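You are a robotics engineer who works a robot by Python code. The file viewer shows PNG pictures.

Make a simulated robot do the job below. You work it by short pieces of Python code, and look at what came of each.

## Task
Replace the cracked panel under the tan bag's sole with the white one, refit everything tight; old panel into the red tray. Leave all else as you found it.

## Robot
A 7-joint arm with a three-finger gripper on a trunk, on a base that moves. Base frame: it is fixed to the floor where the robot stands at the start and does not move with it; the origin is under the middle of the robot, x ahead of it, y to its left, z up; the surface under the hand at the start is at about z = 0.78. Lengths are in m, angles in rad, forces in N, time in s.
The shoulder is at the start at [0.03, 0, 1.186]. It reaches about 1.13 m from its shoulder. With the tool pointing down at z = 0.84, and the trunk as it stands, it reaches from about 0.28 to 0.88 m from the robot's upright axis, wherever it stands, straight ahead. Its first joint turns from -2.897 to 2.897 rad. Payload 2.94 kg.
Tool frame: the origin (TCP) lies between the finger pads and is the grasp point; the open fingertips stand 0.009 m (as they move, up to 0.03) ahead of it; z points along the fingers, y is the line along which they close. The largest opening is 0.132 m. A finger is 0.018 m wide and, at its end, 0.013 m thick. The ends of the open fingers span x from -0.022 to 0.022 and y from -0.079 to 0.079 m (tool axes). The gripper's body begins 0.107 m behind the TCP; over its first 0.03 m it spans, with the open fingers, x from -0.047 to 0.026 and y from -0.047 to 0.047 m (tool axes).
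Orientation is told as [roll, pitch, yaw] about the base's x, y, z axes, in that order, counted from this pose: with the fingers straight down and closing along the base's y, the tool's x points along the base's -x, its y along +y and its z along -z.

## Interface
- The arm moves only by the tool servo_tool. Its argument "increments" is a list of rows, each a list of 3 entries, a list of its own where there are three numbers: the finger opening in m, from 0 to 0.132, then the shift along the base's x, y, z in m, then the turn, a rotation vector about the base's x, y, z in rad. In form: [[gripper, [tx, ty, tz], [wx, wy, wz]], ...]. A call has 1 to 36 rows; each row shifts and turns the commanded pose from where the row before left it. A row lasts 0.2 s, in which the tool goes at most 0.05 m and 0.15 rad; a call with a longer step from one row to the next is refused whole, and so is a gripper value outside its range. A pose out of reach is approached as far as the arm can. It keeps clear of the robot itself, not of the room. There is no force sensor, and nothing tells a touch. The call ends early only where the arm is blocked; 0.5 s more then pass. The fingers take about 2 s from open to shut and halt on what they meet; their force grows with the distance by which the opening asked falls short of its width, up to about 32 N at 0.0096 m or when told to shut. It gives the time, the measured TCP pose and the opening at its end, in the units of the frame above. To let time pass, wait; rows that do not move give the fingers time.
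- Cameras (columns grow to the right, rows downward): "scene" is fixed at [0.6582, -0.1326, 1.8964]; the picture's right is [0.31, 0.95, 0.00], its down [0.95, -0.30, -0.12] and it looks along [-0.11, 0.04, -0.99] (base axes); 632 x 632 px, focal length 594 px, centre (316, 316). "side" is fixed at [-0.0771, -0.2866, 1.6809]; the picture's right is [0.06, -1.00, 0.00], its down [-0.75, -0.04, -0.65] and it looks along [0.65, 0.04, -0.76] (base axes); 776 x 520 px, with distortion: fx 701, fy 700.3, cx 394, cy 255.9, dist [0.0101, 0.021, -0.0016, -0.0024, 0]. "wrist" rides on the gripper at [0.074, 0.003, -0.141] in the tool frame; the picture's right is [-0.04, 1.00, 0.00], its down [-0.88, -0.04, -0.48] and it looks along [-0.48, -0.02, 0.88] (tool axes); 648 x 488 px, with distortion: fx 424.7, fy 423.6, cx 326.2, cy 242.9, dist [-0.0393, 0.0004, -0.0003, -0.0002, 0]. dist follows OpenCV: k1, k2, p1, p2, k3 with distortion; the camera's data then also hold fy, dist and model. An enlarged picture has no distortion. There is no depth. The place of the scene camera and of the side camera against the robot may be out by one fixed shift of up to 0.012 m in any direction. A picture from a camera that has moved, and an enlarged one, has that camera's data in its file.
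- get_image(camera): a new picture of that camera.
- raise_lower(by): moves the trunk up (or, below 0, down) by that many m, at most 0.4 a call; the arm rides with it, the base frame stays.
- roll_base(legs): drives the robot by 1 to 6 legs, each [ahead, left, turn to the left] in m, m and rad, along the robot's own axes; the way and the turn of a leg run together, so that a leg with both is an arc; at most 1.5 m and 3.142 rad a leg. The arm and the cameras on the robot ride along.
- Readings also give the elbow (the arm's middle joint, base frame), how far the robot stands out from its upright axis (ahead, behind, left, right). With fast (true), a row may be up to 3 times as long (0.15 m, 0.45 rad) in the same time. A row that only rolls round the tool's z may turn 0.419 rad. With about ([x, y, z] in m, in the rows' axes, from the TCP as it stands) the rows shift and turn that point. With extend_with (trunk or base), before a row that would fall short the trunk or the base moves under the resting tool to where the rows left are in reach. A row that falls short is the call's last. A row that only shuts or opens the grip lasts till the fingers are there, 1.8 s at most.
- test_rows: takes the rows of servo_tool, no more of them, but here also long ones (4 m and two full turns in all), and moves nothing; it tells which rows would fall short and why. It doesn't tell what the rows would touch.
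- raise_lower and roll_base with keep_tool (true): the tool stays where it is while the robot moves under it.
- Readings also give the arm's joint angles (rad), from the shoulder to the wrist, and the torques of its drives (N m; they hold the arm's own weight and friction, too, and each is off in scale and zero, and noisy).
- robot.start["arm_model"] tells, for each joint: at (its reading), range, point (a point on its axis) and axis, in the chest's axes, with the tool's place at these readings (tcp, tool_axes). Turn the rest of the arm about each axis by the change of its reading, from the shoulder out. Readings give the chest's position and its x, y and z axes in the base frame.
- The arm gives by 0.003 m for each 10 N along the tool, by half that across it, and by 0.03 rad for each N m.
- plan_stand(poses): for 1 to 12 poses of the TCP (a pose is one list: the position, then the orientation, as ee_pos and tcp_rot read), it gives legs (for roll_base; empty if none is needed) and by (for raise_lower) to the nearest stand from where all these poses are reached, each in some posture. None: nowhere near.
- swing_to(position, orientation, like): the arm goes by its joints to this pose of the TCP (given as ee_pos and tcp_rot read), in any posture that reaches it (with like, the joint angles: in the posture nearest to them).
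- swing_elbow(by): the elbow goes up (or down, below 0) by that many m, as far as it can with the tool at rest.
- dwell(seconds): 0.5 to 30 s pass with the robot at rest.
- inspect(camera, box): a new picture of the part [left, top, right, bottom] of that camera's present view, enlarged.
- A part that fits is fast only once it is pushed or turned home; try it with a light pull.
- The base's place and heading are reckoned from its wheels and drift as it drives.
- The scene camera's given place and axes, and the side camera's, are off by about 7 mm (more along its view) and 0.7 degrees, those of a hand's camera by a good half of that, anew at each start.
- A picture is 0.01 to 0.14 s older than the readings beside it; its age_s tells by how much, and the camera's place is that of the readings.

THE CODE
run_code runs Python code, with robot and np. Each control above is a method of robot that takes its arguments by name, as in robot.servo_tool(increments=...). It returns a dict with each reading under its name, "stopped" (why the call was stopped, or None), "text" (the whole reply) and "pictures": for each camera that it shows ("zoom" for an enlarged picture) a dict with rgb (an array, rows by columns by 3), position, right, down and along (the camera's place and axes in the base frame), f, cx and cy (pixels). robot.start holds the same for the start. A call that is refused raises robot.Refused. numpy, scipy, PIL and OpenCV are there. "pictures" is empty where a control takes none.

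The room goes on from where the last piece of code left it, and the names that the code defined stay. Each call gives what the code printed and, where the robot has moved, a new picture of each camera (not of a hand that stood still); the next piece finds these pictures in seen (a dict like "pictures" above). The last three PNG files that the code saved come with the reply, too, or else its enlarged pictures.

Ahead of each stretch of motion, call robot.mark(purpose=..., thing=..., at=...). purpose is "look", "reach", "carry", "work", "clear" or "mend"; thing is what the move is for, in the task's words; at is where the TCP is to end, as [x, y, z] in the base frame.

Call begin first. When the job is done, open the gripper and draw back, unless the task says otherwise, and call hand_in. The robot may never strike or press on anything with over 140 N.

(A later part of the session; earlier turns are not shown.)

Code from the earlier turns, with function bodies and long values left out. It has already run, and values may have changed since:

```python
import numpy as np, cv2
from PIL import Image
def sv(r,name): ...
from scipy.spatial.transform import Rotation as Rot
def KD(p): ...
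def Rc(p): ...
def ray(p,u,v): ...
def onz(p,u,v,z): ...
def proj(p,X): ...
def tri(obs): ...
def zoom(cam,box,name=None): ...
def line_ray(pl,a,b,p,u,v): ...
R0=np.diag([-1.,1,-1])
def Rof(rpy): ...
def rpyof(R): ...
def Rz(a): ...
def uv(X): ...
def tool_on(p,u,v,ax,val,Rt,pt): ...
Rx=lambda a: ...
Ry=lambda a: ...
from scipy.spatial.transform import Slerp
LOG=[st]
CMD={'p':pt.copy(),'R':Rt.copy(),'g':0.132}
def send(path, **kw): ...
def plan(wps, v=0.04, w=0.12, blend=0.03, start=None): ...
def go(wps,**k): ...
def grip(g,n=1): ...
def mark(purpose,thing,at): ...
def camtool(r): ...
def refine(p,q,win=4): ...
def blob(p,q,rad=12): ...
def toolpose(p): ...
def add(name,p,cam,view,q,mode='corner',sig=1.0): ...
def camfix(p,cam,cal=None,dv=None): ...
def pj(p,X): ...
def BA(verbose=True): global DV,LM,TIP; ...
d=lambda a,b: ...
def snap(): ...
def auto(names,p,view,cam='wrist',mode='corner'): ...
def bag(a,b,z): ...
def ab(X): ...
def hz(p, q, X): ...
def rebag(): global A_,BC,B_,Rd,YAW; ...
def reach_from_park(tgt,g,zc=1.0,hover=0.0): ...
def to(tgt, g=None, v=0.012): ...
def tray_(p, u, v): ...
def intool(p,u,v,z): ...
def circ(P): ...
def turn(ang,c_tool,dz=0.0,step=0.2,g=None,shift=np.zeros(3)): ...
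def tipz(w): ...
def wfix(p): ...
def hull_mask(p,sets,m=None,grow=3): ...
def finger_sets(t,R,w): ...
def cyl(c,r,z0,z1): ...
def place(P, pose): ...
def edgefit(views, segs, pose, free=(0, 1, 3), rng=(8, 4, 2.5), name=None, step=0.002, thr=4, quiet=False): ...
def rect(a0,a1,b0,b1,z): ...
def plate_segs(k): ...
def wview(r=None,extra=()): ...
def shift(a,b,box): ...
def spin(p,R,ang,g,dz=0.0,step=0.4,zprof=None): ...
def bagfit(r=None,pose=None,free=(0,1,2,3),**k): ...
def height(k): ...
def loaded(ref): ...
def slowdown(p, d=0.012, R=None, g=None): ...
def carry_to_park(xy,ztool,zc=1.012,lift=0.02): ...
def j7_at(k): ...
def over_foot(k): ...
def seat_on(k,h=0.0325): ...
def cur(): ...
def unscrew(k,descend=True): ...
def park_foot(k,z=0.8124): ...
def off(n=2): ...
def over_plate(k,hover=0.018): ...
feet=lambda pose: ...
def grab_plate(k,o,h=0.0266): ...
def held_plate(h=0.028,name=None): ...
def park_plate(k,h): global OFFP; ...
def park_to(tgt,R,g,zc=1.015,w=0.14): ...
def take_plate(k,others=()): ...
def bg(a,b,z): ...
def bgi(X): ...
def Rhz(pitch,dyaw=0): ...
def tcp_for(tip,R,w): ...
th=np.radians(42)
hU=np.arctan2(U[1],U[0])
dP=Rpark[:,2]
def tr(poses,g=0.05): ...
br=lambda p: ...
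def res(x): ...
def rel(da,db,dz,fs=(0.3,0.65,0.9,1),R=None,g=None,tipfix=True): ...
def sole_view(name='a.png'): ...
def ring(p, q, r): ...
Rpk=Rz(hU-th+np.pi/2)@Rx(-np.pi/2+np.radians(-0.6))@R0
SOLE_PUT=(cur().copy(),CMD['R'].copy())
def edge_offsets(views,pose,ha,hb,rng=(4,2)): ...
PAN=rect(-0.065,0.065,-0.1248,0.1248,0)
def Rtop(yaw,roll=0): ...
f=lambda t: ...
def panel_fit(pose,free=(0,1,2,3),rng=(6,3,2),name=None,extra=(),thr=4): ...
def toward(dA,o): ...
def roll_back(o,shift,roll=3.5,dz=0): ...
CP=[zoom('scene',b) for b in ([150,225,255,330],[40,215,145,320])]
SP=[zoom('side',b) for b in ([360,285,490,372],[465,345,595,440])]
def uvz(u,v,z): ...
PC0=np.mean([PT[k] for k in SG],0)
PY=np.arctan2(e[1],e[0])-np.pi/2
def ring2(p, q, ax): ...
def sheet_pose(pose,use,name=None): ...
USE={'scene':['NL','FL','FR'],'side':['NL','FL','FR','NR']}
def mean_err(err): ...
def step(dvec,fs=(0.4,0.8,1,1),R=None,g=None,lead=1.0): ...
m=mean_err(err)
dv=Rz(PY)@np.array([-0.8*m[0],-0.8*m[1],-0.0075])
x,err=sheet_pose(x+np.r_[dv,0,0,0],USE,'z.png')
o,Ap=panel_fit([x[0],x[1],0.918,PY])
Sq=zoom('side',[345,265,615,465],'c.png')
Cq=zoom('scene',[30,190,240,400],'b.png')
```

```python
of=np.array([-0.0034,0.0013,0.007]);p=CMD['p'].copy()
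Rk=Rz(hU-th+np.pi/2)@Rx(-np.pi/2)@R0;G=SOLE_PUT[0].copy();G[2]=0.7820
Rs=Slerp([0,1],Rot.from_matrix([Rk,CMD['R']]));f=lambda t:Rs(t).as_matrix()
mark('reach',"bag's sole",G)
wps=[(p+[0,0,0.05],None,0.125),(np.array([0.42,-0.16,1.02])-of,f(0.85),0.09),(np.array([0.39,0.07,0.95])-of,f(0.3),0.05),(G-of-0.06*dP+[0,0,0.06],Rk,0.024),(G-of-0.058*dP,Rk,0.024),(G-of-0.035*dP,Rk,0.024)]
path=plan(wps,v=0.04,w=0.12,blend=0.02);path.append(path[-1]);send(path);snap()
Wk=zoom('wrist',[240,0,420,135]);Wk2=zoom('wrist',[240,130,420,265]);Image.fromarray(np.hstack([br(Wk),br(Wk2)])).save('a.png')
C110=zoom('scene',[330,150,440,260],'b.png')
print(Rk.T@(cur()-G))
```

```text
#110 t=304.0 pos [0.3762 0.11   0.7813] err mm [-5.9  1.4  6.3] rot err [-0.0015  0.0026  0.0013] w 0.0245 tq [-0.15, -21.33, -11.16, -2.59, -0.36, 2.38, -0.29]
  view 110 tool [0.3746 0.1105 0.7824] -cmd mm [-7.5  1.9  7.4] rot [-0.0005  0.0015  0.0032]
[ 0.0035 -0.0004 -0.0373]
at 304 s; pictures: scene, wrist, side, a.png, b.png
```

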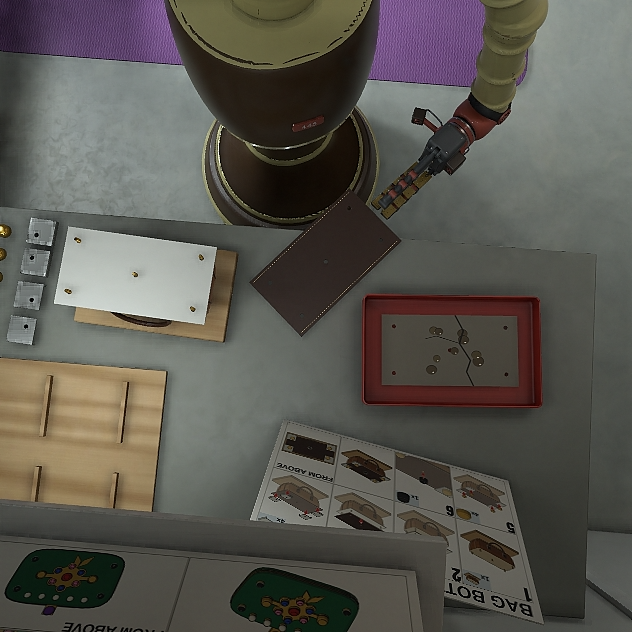

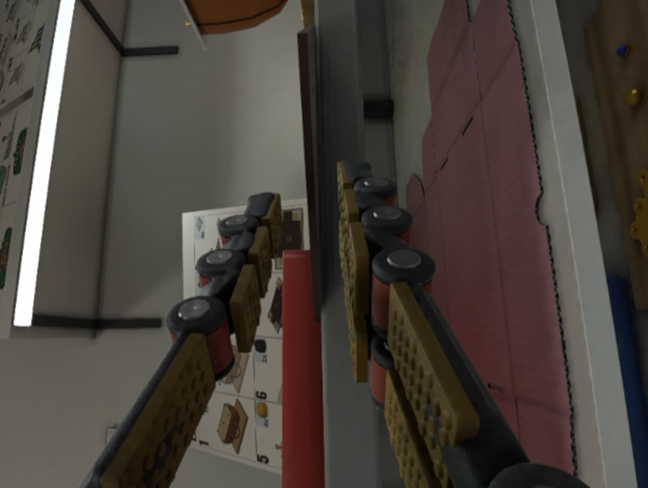

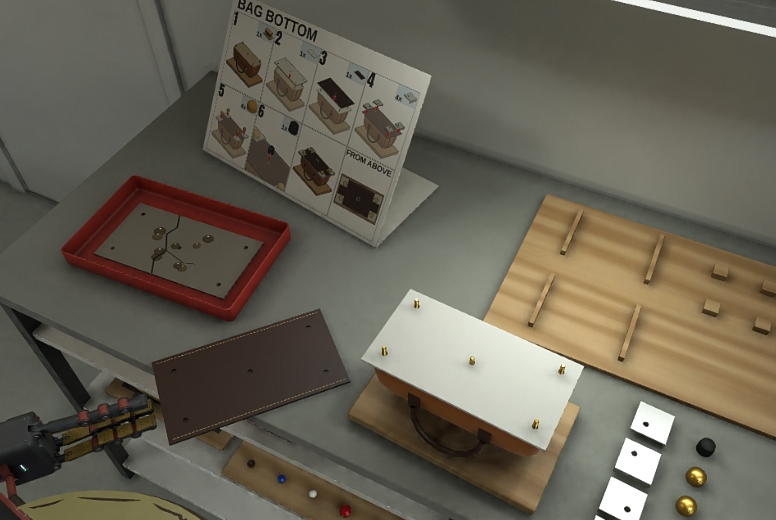

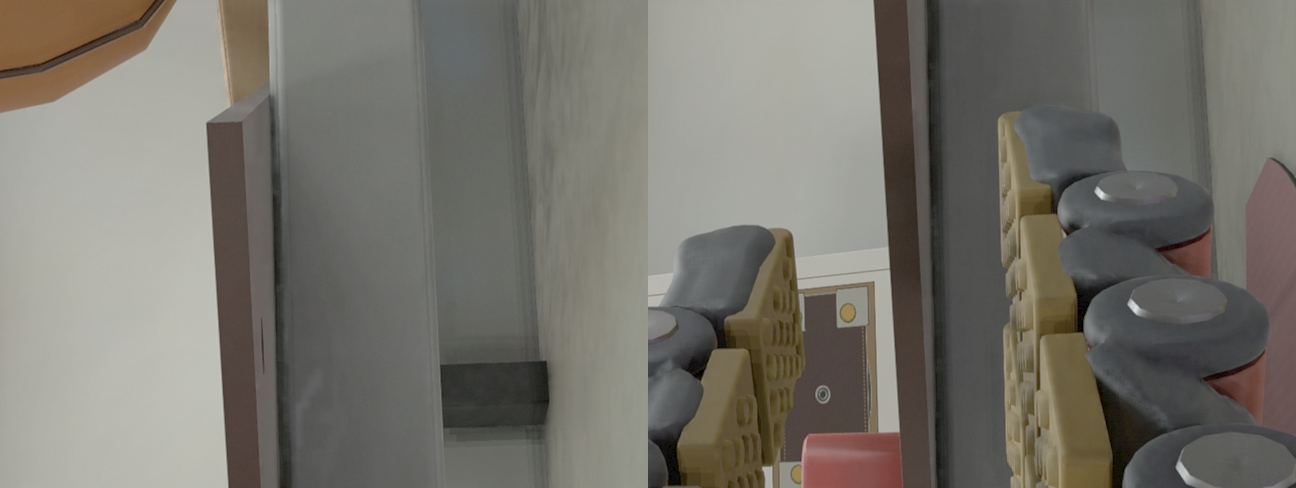

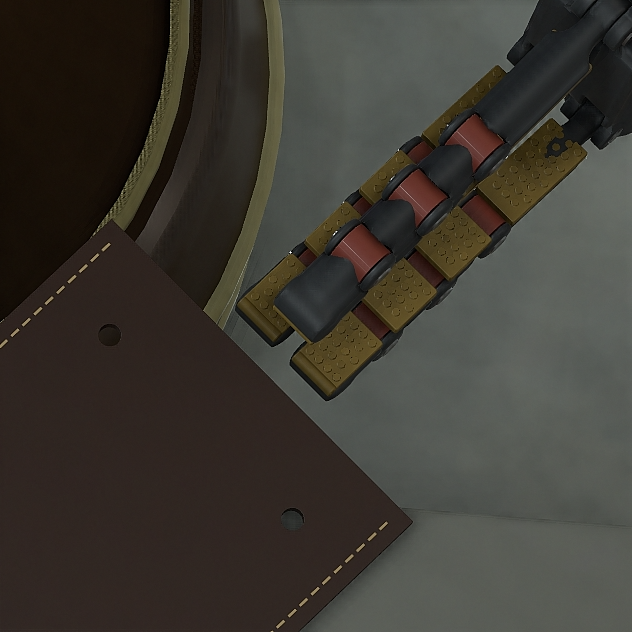

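```python
q=camfix(C110,'scene')
tips=np.mean([onz(q,*u,0.770) for u in [(236.5,307.5),(324.5,399.5)]],0);end=np.mean([onz(q,*u,0.784) for u in [(114,221),(412.5,522.5)]],0)
dd=Rk.T@(end-tips);print(dd)
CPn=[zoom('scene',b) for b in ([150,225,255,330],[40,215,145,320])];SPn=[zoom('side',b) for b in ([360,285,490,372],[465,345,595,440])]
Image.fromarray(np.hstack([CPn[1]['rgb'],CPn[0]['rgb']])).save('b.png');Image.fromarray(np.hstack([SPn[0]['rgb'],SPn[1]['rgb']])).save('c.png')
print('base corner shift',shift(CP[0],CPn[0],(470,140,560,230)),shift(SP[1],SPn[1],(610,320,690,400)))
dv=Rk@np.array([dd[0],0,dd[2]+0.0215])+[0,0,-0.0003];print(dv)
send(step(dv,fs=(0.25,0.6,0.88,1),lead=1));grip(0.0);snap()
mark('carry',"bag's sole",bg(0,0.137,0.937))
send(step([0,0,0.03],fs=(0.15,0.45,0.8,1),R=Rpk));snap()
Wk=zoom('wrist',[240,0,420,135]);Wk2=zoom('wrist',[240,130,420,265]);Image.fromarray(np.hstack([br(Wk),br(Wk2)])).save('a.png')
```

```text
[-0.0019 -0.014   0.0123]
base corner shift (array([ 0.08, -0.16]), 0.985) (array([-0.09,  0.13]), 0.999)
[ 0.0163 -0.0297 -0.0003]
#111 t=305.9 pos [0.3947 0.0789 0.7804] err mm [-3.7 -0.1  5.7] rot err [-0.001   0.004   0.0013] w 0.0245 tq [-0.99, -21.18, -11.16, -2.4, -0.3, 2.48, -0.2]
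#112 t=307.0 pos [0.3948 0.0789 0.7806] err mm [-3.6 -0.1  5.9] rot err [-0.006   0.0005  0.0003] w 0.0041 tq [-0.42, -20.45, -10.86, -2.45, -0.27, 1.79, -0.25]
  view 112 tool [0.3933 0.0791 0.7823] -cmd mm [-5.1  0.2  7.6] rot [-0.0033  0.001   0.002 ]
#113 t=308.2 pos [0.3939 0.0796 0.8125] err mm [-4.5  0.6  7.8] rot err [ 0.0038 -0.0004  0.0023] w 0.0041 tq [-1.11, -19.95, -12.21, -2.55, -0.29, 3.0, -0.29]
  view 113 tool [0.3946 0.0802 0.812 ] -cmd mm [-3.7  1.2  7.3] rot [0.0039 0.0018 0.0031]
at 308 s; pictures: scene, wrist, side, b.png, c.png, a.png
```

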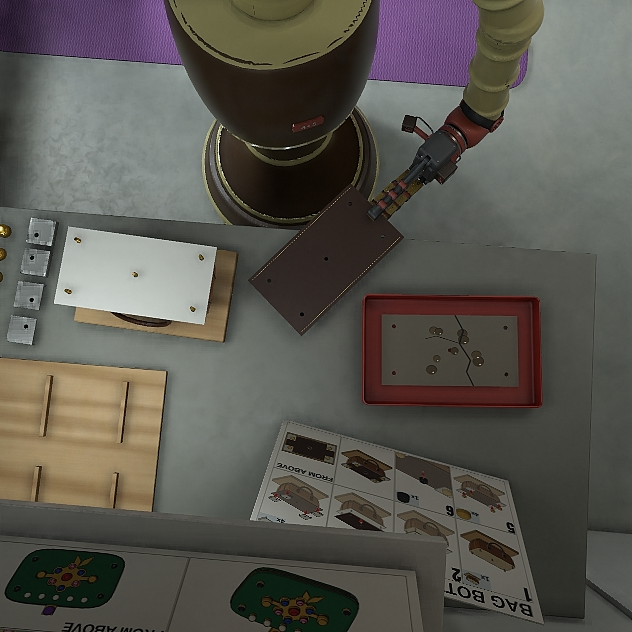

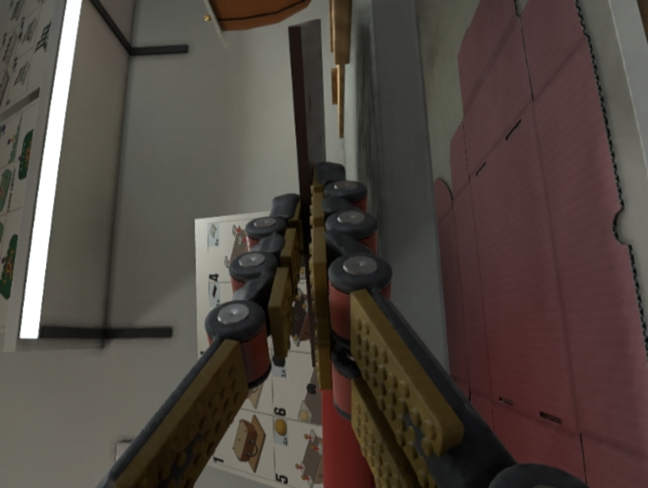

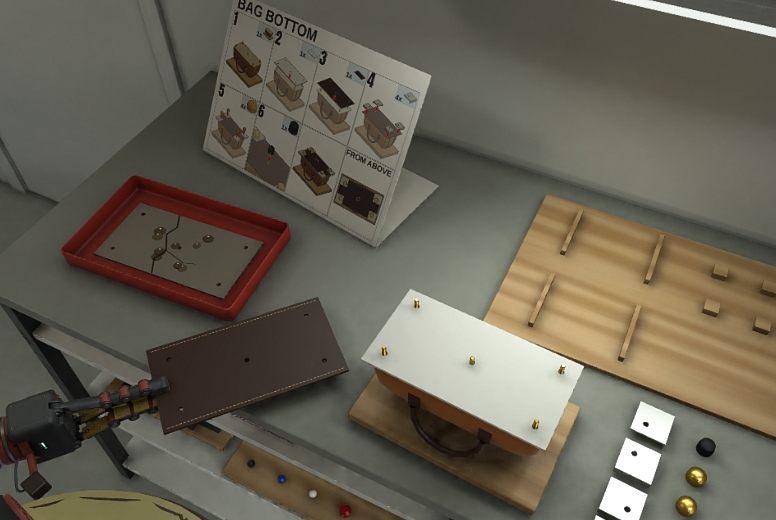

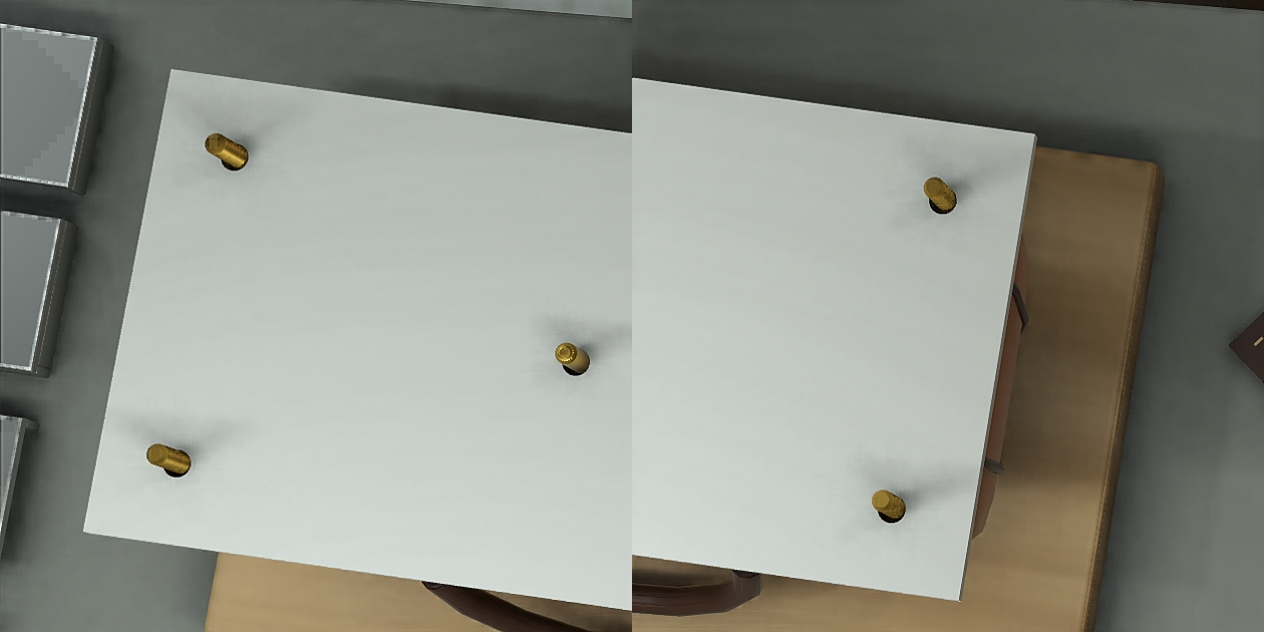

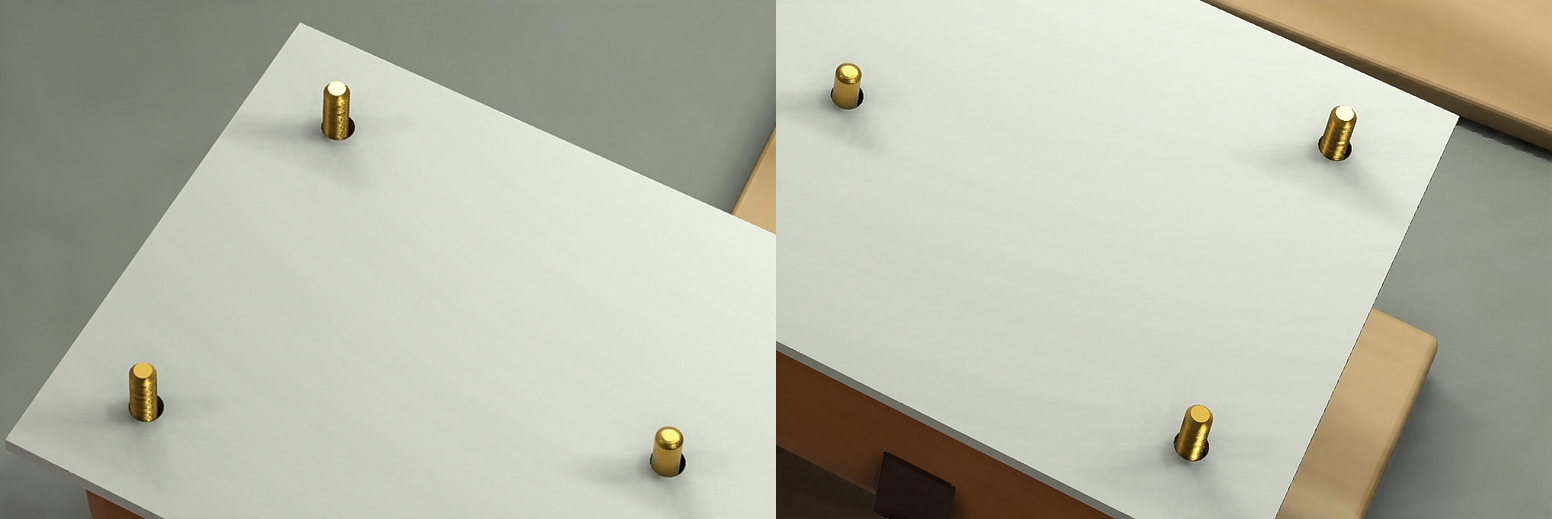

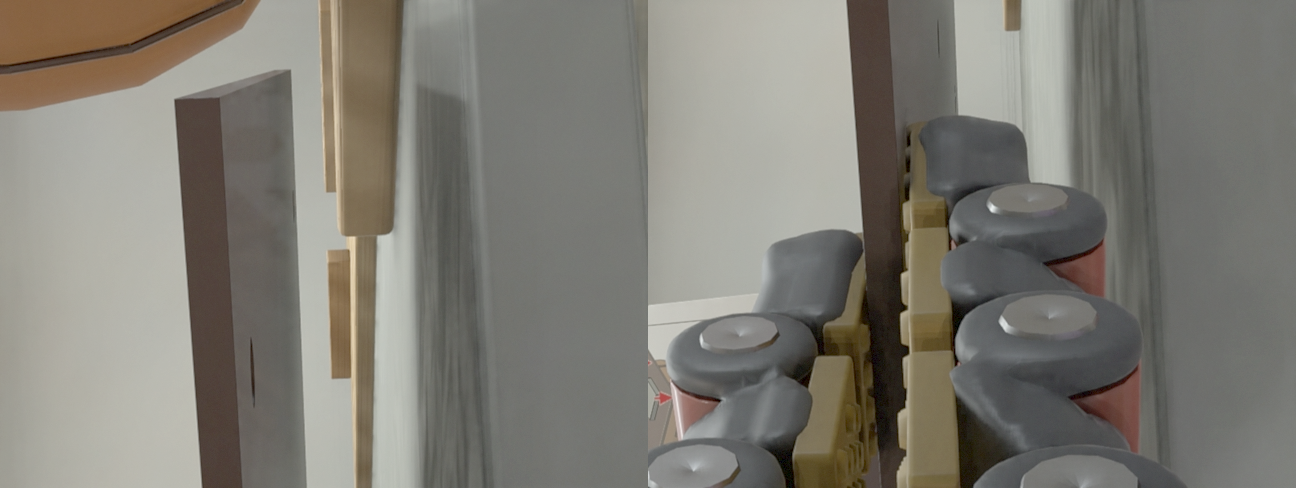

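```python
of=np.array([-0.004,0.0005,0.007]);p=CMD['p'].copy()
Rh=Rz(PY)@Rx(-np.pi/2+np.radians(2.2))@R0
tgt=PC0+Rz(PY)@np.array([0,0.138,0]);tgt[2]=0.9605
Rm=Slerp([0,1],Rot.from_matrix([CMD['R'],Rh]));f=lambda t:Rm(t).as_matrix()
wps=[(p+[0,0,0.12],None,0),(np.r_[(p+(tgt-of-p)*0.2)[:2],0.995-of[2]],f(0.15),0),(tgt-of+[0.008,0.016,0.03],f(0.95),0),(tgt-of,Rh,0)]
path=plan(wps,v=0.028,w=0.08,blend=0.025);path.append(path[-1]);send(path);snap()
t,R=LOG[-1]['tp'];c=t+R@np.array([0,-0.0005,0.138])
USE4={'scene':['NL','FL','FR','NR'],'side':['NL','FL','FR','NR']}
x,err=sheet_pose([*c,PY,np.radians(3.2),0],USE4,'z.png')
```

```text
#114 t=312.5 pos [ 0.4567 -0.2372  0.9612] err mm [-6.8 -1.3  7.7] rot err [-0.0023 -0.0011  0.0031] w 0.0041 tq [-0.85, -24.02, -20.16, -7.05, -1.16, 2.66, -0.24]
  view 114 tool [ 0.4572 -0.2358  0.9605] -cmd mm [-6.2  0.1  7. ] rot [ 0.0007 -0.0042  0.0019]
  sheet [ 0.3931 -0.358   0.9558] deg [-26.66   3.04  -0.08] res px [ 1.1 -0.4  1.1 -0.1  1.5 -0.3  0.9 -0.4  0.2 -0.2  0.7 -0.1  1.7 -0.2  1.5  0.1] r [np.float64(0.99), np.float64(0.99), np.float64(0.98), np.float64(0.97), np.float64(1.02), np.float64(1.01), np.float64(1.0), np.float64(1.0)]
  hole-pin mm (a,b,z) {'NL': [-4.4, -1.4, 27.3], 'FL': [-4.3, -1.4, 27.5], 'FR': [-4.7, -1.1, 16.6], 'NR': [-5.0, -1.3, 16.6]}
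at 313 s; pictures: scene, wrist, side, z.png
```

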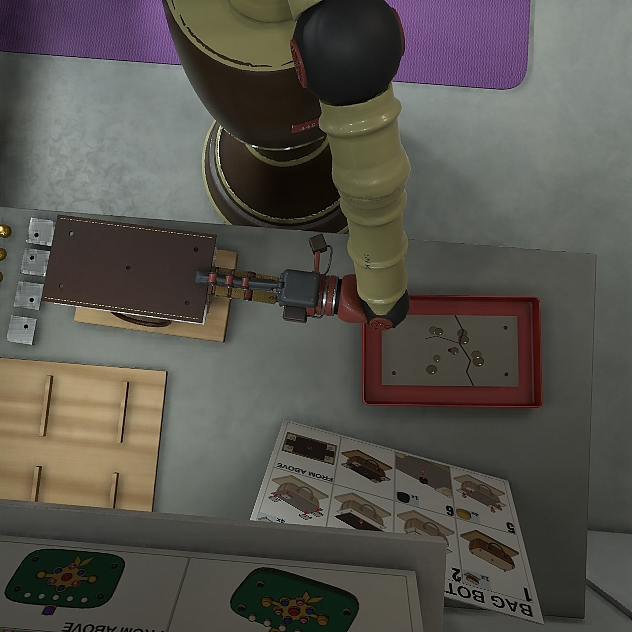

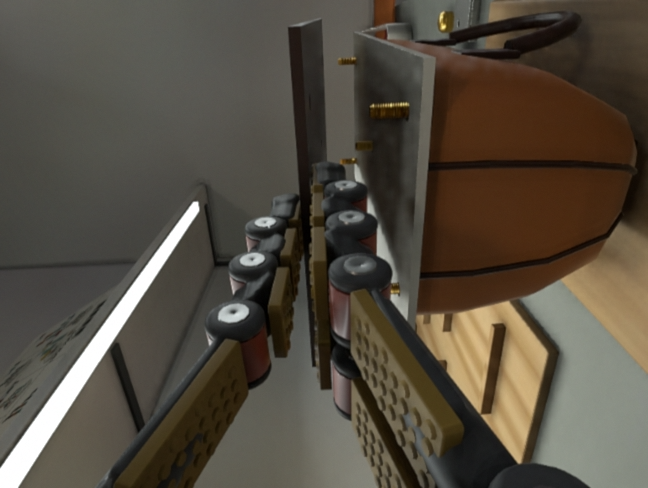

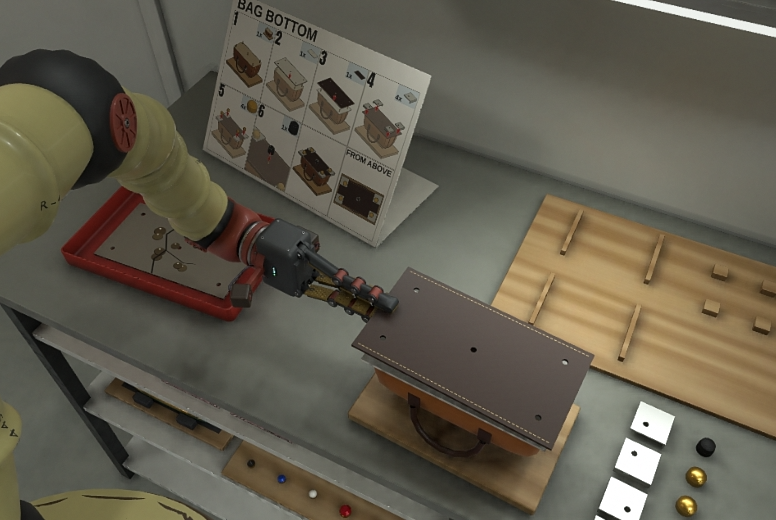

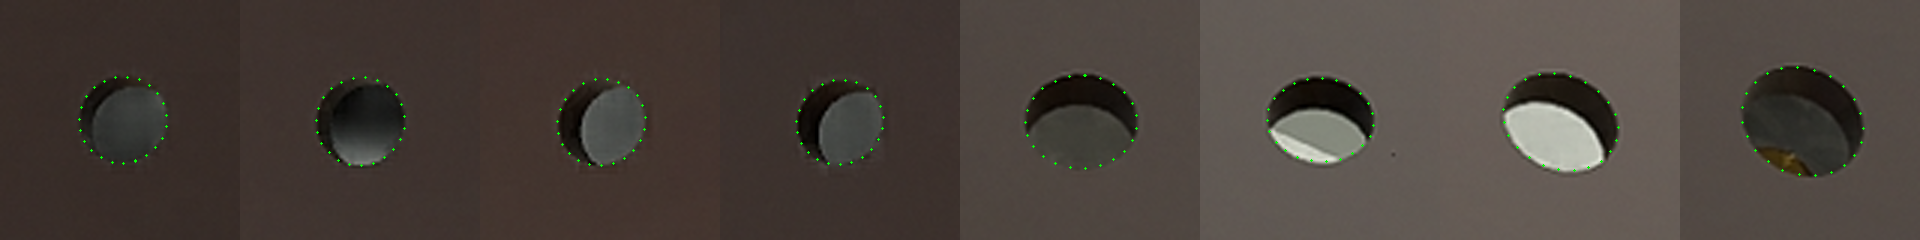

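```python
def align_sole(x,err,dz,gain=1.0,fs=(0.4,0.8,1,1),lead=1.5):
    m=mean_err(err);dy=(PY-x[3])*gain
    dv=Rz(PY)@np.array([-m[0],-m[1]-0.0002,0])*gain+[0,0,dz]
    t=x[:3]+Rz(x[3])@np.array([0,0.138,0]);sh=(Rz(dy)-np.eye(3))@(t-x[:3])
    send(step(dv+sh,R=Rz(dy)@CMD['R'],fs=fs,lead=lead))
    return sheet_pose(x+np.r_[dv,dy,0,0],USE4,'z.png')
x,err=align_sole(x,err,-0.0100,gain=0.92)
```

```text
#115 t=313.4 pos [ 0.4617 -0.236   0.9501] err mm [-5.7  0.8  6.6] rot err [-0.0023 -0.0011  0.0009] w 0.0041 tq [-1.13, -25.65, -19.73, -6.86, -1.23, 2.63, -0.2]
  sheet [ 0.3984 -0.3583  0.9458] deg [-26.68   3.04  -0.03] res px [ 0.9 -0.3  1.1 -0.2  1.2 -0.2  0.8 -0.5  0.1 -0.1  0.7 -0.3  1.5 -0.   1.3 -0. ] r [np.float64(0.98), np.float64(0.99), np.float64(0.98), np.float64(0.99), np.float64(1.01), np.float64(1.0), np.float64(1.0), np.float64(1.0)]
  hole-pin mm (a,b,z) {'NL': [0.4, 0.7, 17.3], 'FL': [0.5, 0.7, 17.4], 'FR': [0.1, 1.0, 6.5], 'NR': [-0.2, 0.8, 6.6]}
at 313 s; pictures: scene, wrist, side, z.png
```

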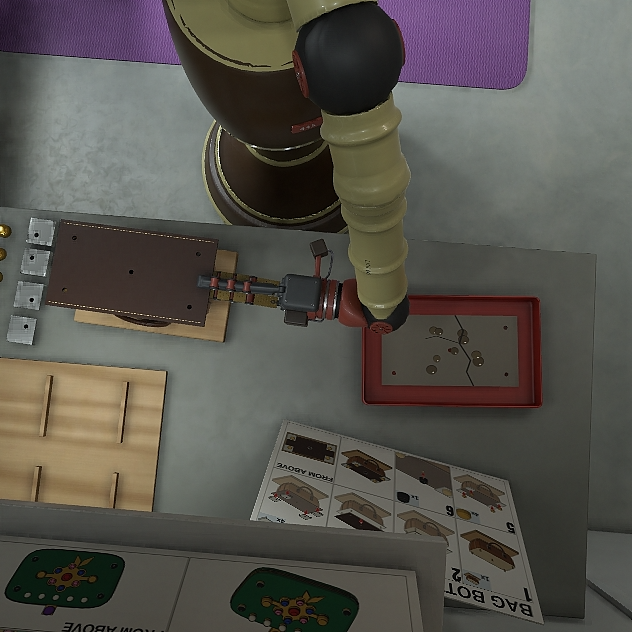

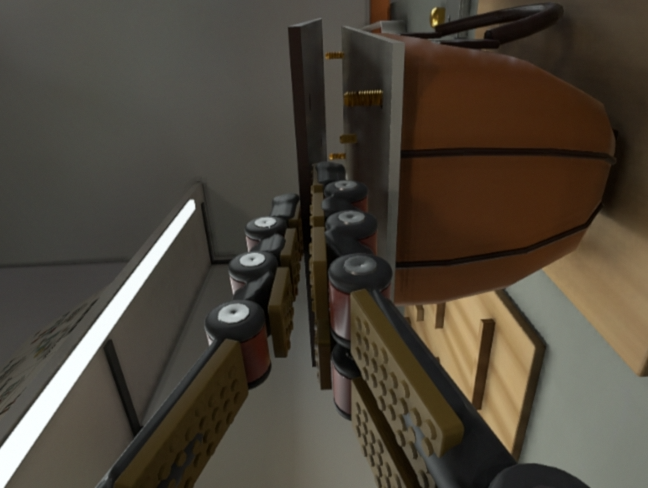

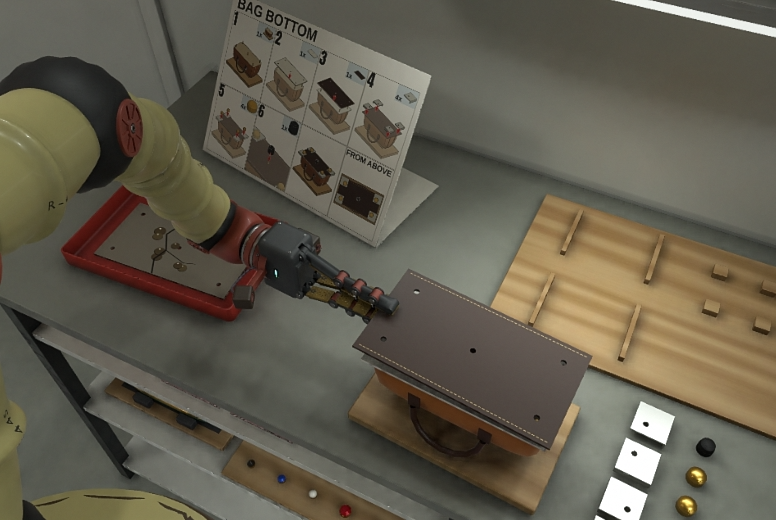

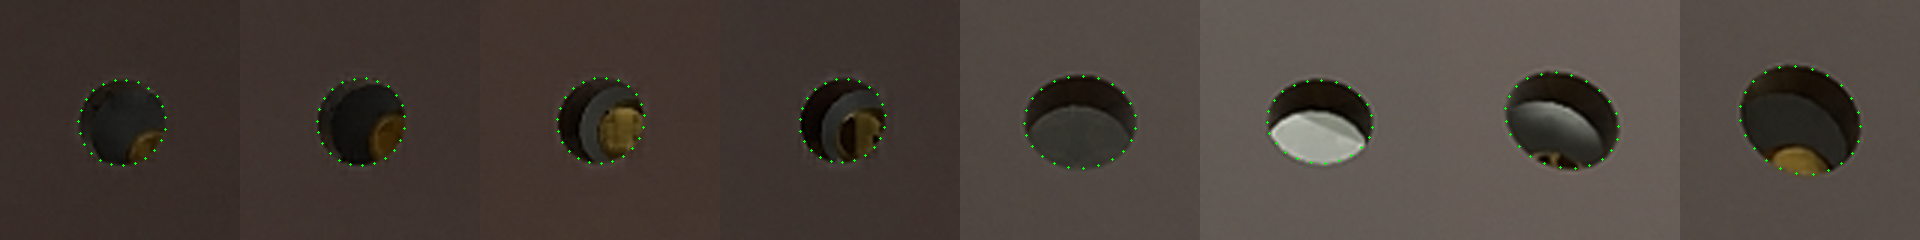

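```python
x,err=align_sole(x,err,-0.0100,gain=0.8,fs=(0.1,0.3,0.6,0.85,1),lead=10);snap()
Wa,Wm,Wb=sole_view()
```

```text
#116 t=314.7 pos [ 0.4619 -0.2371  0.9407] err mm [-4.7  0.2  7.2] rot err [-0.0023 -0.0011 -0.0012] w 0.0041 tq [-0.71, -26.02, -19.24, -7.01, -1.36, 2.82, -0.14]
  sheet [ 0.3977 -0.3589  0.9349] deg [-26.75   2.92   0.04] res px [ 1.  -0.1  0.9 -0.2  0.3  0.3  0.9 -0.7 -0.4 -0.4  0.5 -0.   1.7 -0.   3.2  0.3] r [np.float64(0.99), np.float64(0.99), np.float64(0.92), np.float64(0.96), np.float64(1.0), np.float64(1.0), np.float64(1.01), np.float64(0.91)]
  hole-pin mm (a,b,z) {'NL': [0.2, -0.1, 6.2], 'FL': [0.3, -0.2, 6.2], 'FR': [-0.4, 0.0, -4.3], 'NR': [-0.6, -0.1, -4.1]}
  view 116 tool [ 0.4612 -0.2366  0.9389] -cmd mm [-5.4  0.7  5.4] rot [-0.0012 -0.0015 -0.0031]
at 315 s; pictures: scene, wrist, side, z.png, a.png
```

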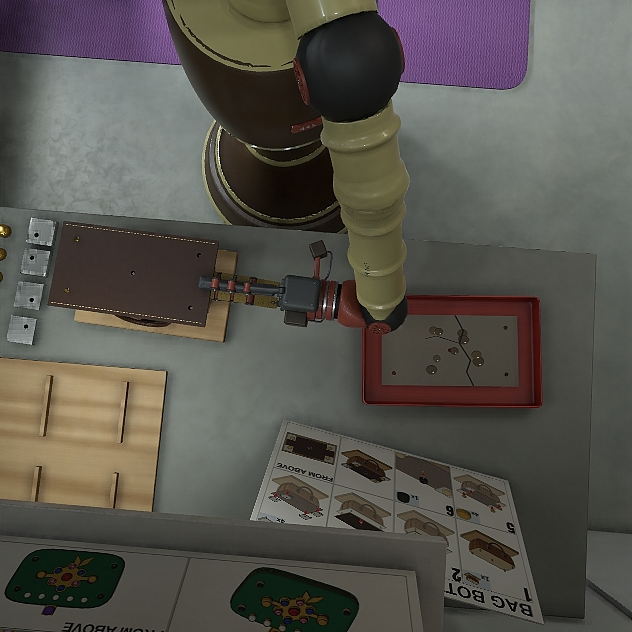

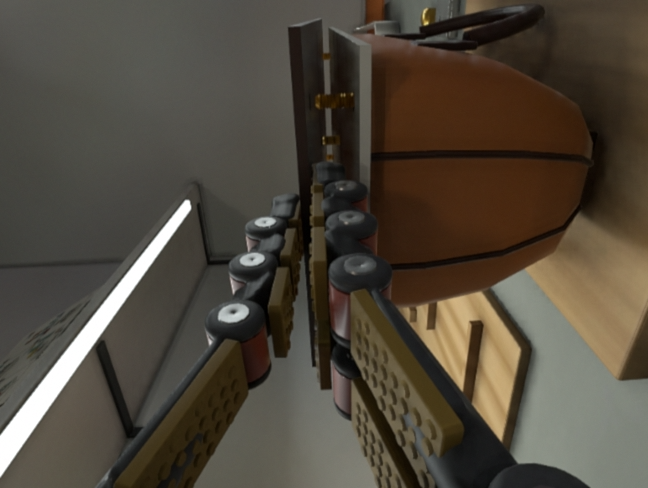

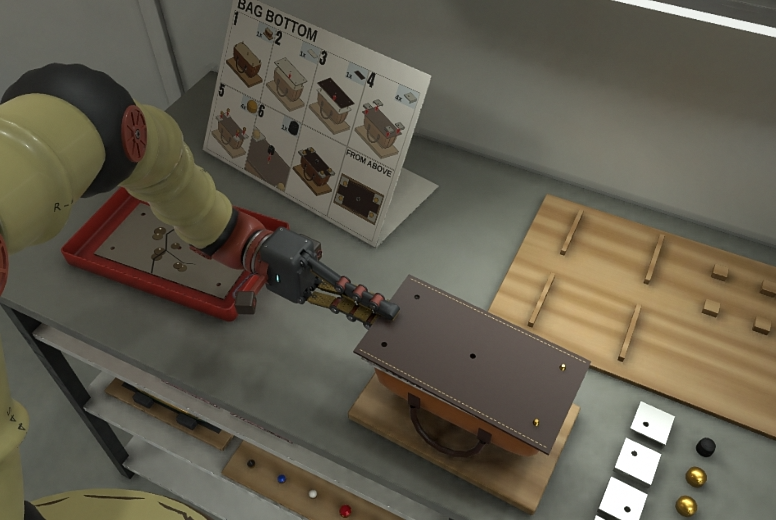

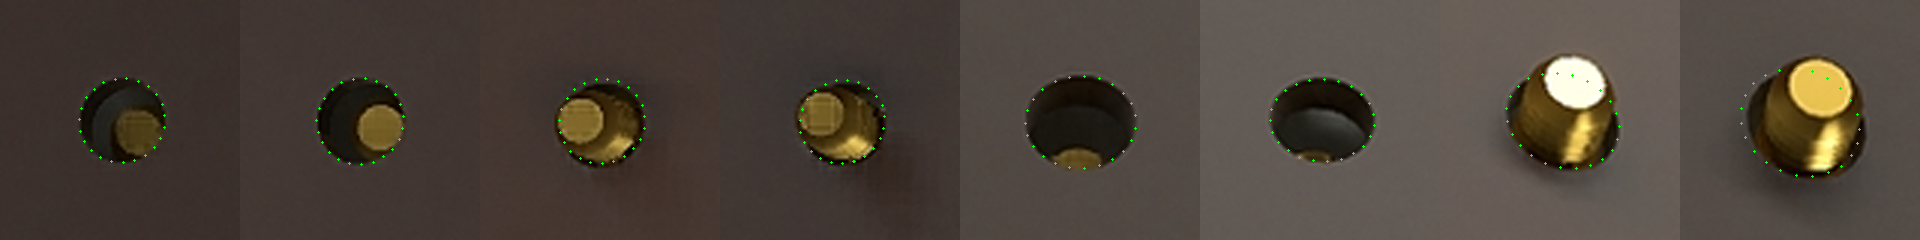

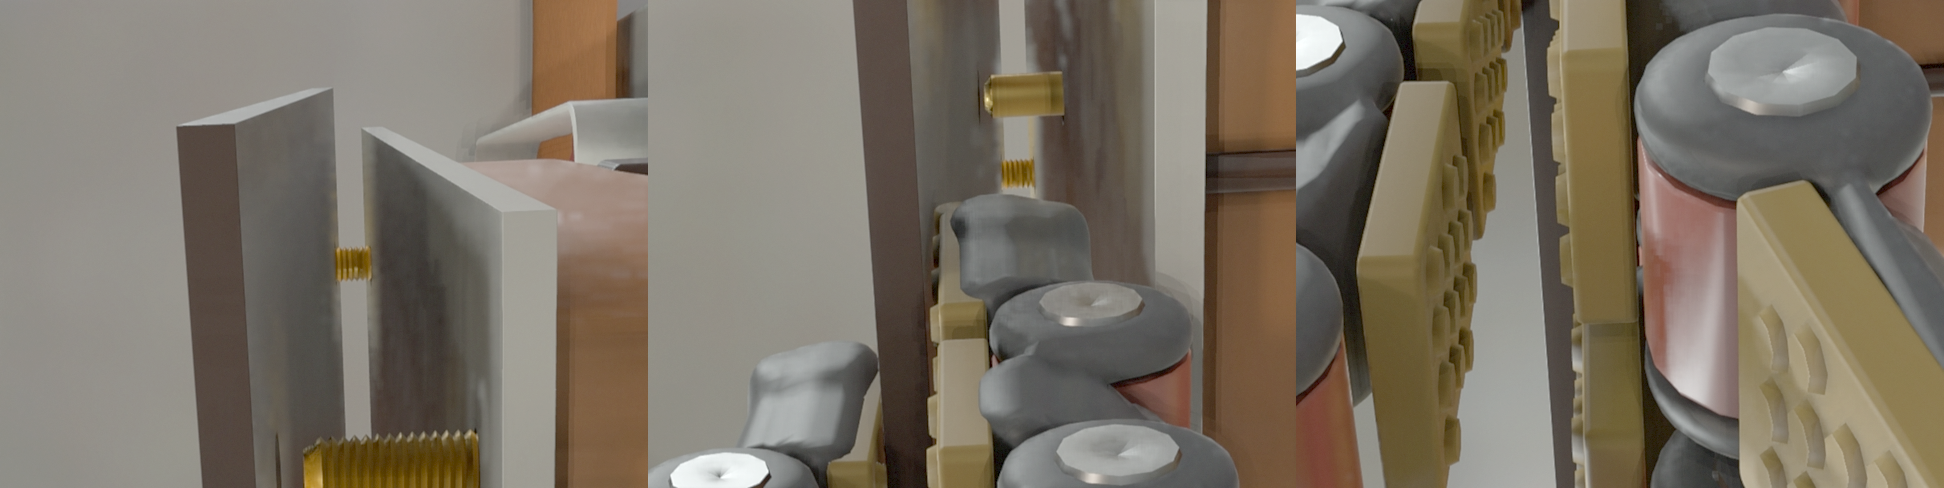

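```python
send(step([0,0,-0.0032],fs=(0.5,1)));grip(0.009);snap()
Wa,Wm,Wb=sole_view('b.png')
Bv=Rz(PY)[:,1];Av=Rz(PY)[:,0]
send(step(0.0160*Bv+[0,0,0.0005],fs=(0.2,0.5,0.8,1),lead=1));snap()
Wa,Wm,Wb=sole_view('a.png')
Cs=zoom('scene',[185,235,285,335],'c.png')
t,R=LOG[-1]['tp'];w=LOG[-1]['gripper_width'];print('tip (bag frame)',bgi(t+R@[0,w/2,tipz(w)]))
```

```text
#117 t=315.4 pos [ 0.4622 -0.2364  0.9362] err mm [-4.4  0.9  5.9] rot err [-0.0023 -0.0011 -0.0012] w 0.0041 tq [-0.69, -25.77, -19.5, -7.04, -1.26, 2.83, -0.22]
#118 t=316.3 pos [ 0.4624 -0.2357  0.9364] err mm [-4.2  1.6  6.1] rot err [-0.0023 -0.0011 -0.0012] w 0.0076 tq [-0.65, -24.18, -18.56, -6.68, -0.83, 1.83, -0.19]
  view 118 tool [ 0.4618 -0.2352  0.9366] -cmd mm [-4.9  2.1  6.3] rot [-0.0014 -0.0006 -0.0026]
#119 t=317.6 pos [ 0.4709 -0.2224  0.9378] err mm [-2.9  0.6  7. ] rot err [-0.0023 -0.0011 -0.0012] w 0.0078 tq [-1.08, -25.64, -19.19, -6.52, -0.99, 2.49, -0.14]
  view 119 tool [ 0.4696 -0.2221  0.9373] -cmd mm [-4.2  0.8  6.5] rot [-0.0006 -0.0011 -0.0035]
tip (bag frame) [0.0028 0.1251 0.9323]
at 318 s; pictures: scene, wrist, side, b.png, a.png, c.png
```

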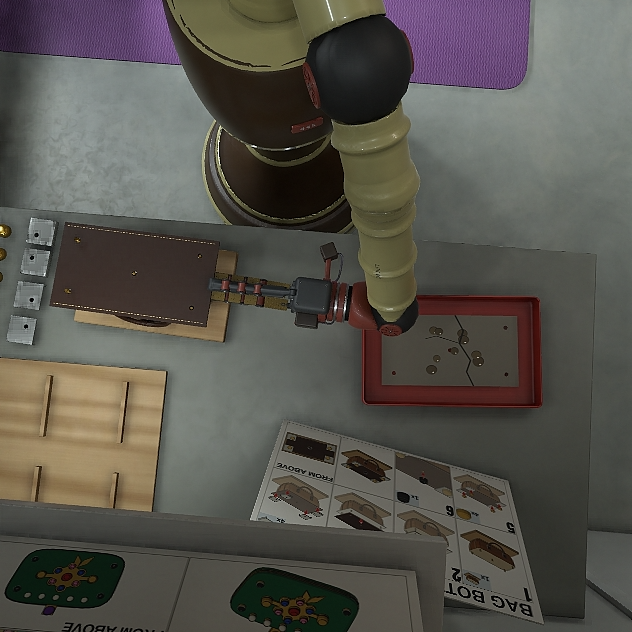

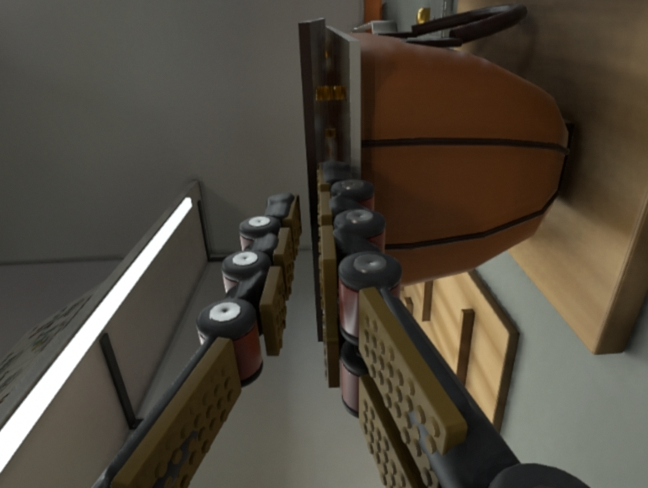

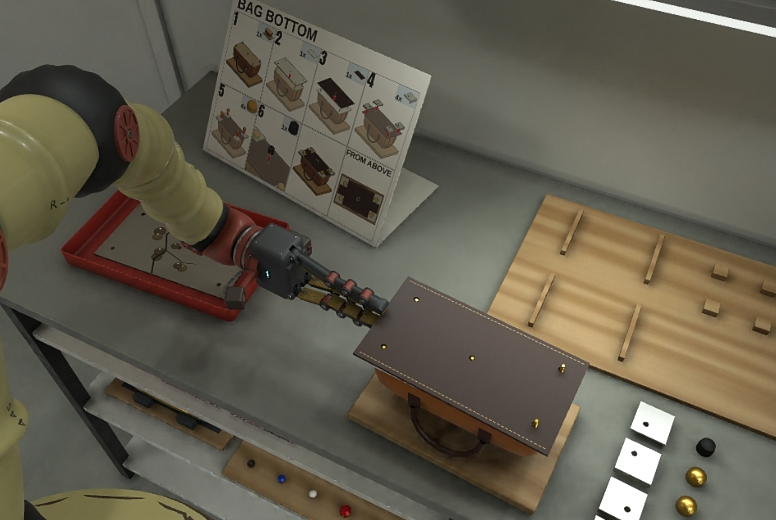

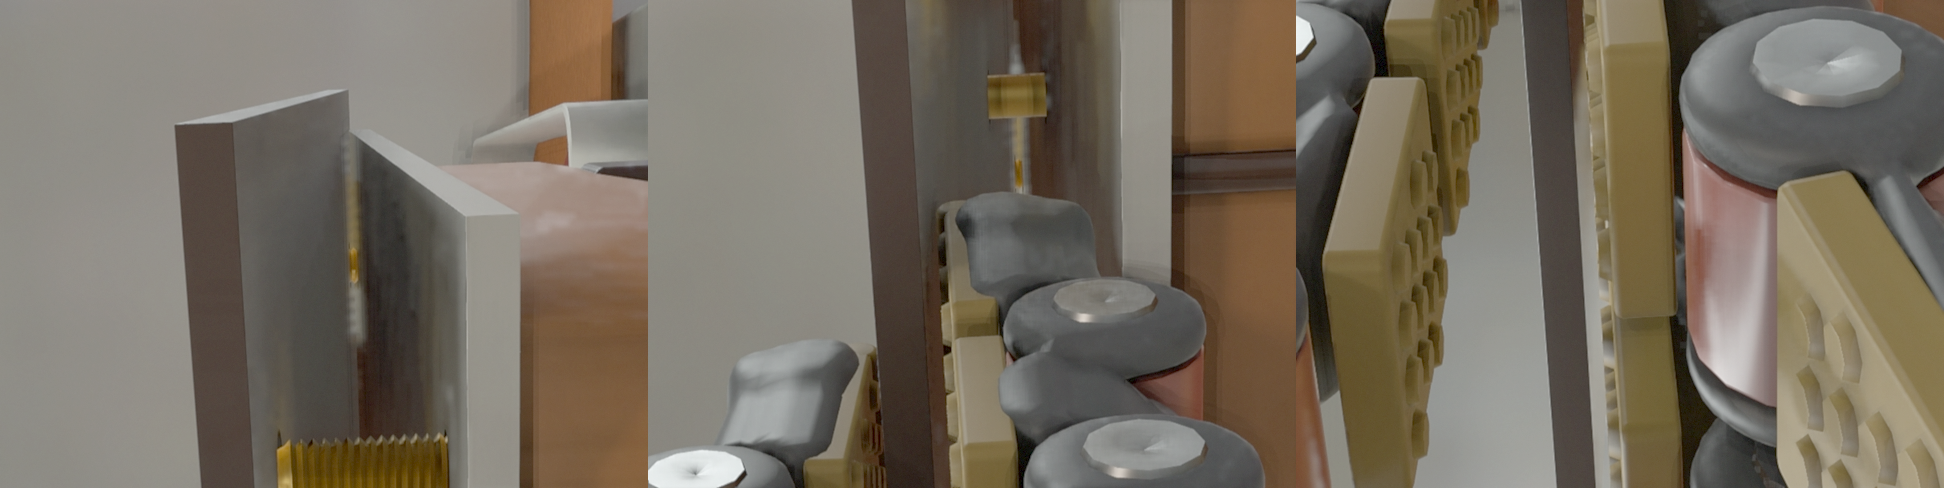

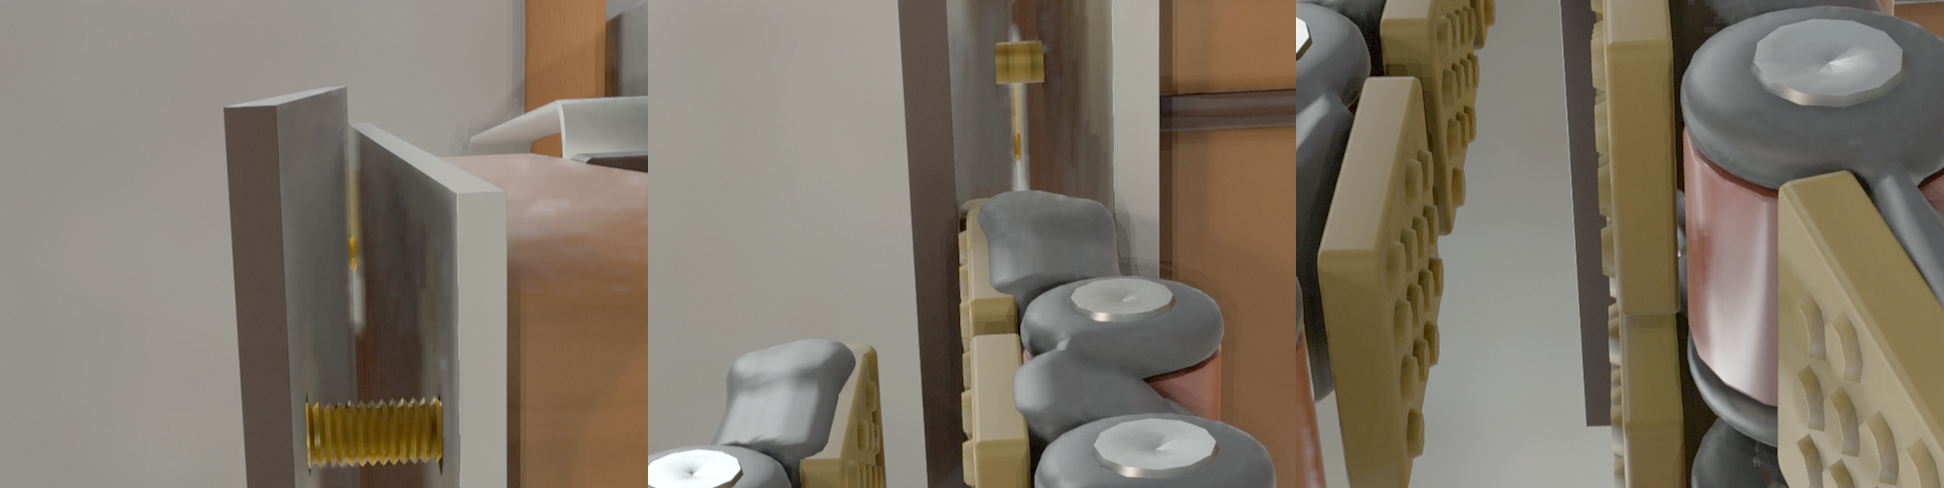

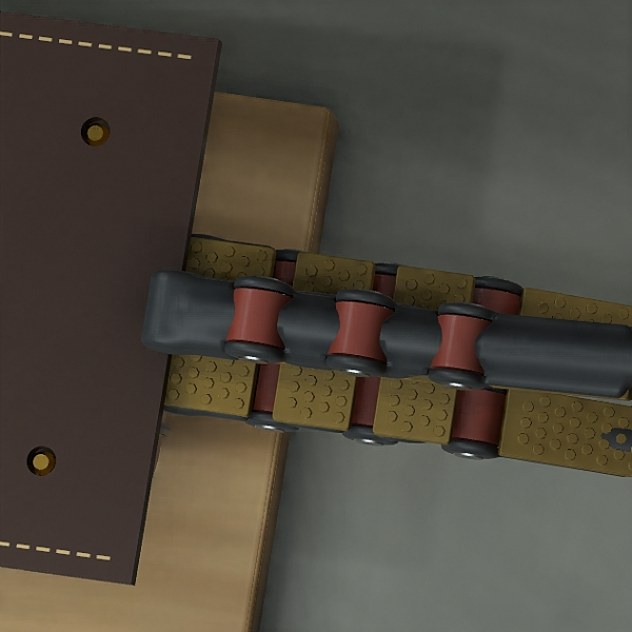

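```python
p0=CMD['p'].copy();R_=CMD['R']
path=[(p0+0.0018*Bv,R_,0.009)]+[(p0+0.0022*Bv+[0,0,-0.0118*f],R_,0.009+0.011*min(1,1.3*f)) for f in (0.2,0.45,0.7,0.9,1,1)]
send(path);snap();Wa,Wm,Wb=sole_view('a.png')
mark('clear',"bag's sole",cur()+0.025*Bv)
send(step(0.025*Bv,fs=(0.3,0.7,1)));snap();Wa,Wm,Wb=sole_view('b.png')
Sq=zoom('side',[345,265,615,465],'c.png')
```

```text
#120 t=319.1 pos [ 0.471  -0.2204  0.9255] err mm [-3.8  0.6  6.5] rot err [-0.0028  0.0025 -0.0022] w 0.0199 tq [-0.36, -25.16, -18.49, -6.33, -0.99, 2.12, -0.18]
  view 120 tool [ 0.4691 -0.2203  0.9261] -cmd mm [-5.6  0.7  7.1] rot [-0.0046  0.0037 -0.0028]
#121 t=320.2 pos [ 0.4811 -0.1965  0.9258] err mm [-4.8  2.1  6.8] rot err [-0.0046  0.0034 -0.0022] w 0.0199 tq [-0.21, -26.69, -18.91, -6.55, -0.94, 2.17, -0.18]
  view 121 tool [ 0.481  -0.1972  0.9258] -cmd mm [-4.9  1.4  6.8] rot [-0.0026  0.0033 -0.001 ]
at 320 s; pictures: scene, wrist, side, a.png, b.png, c.png
```

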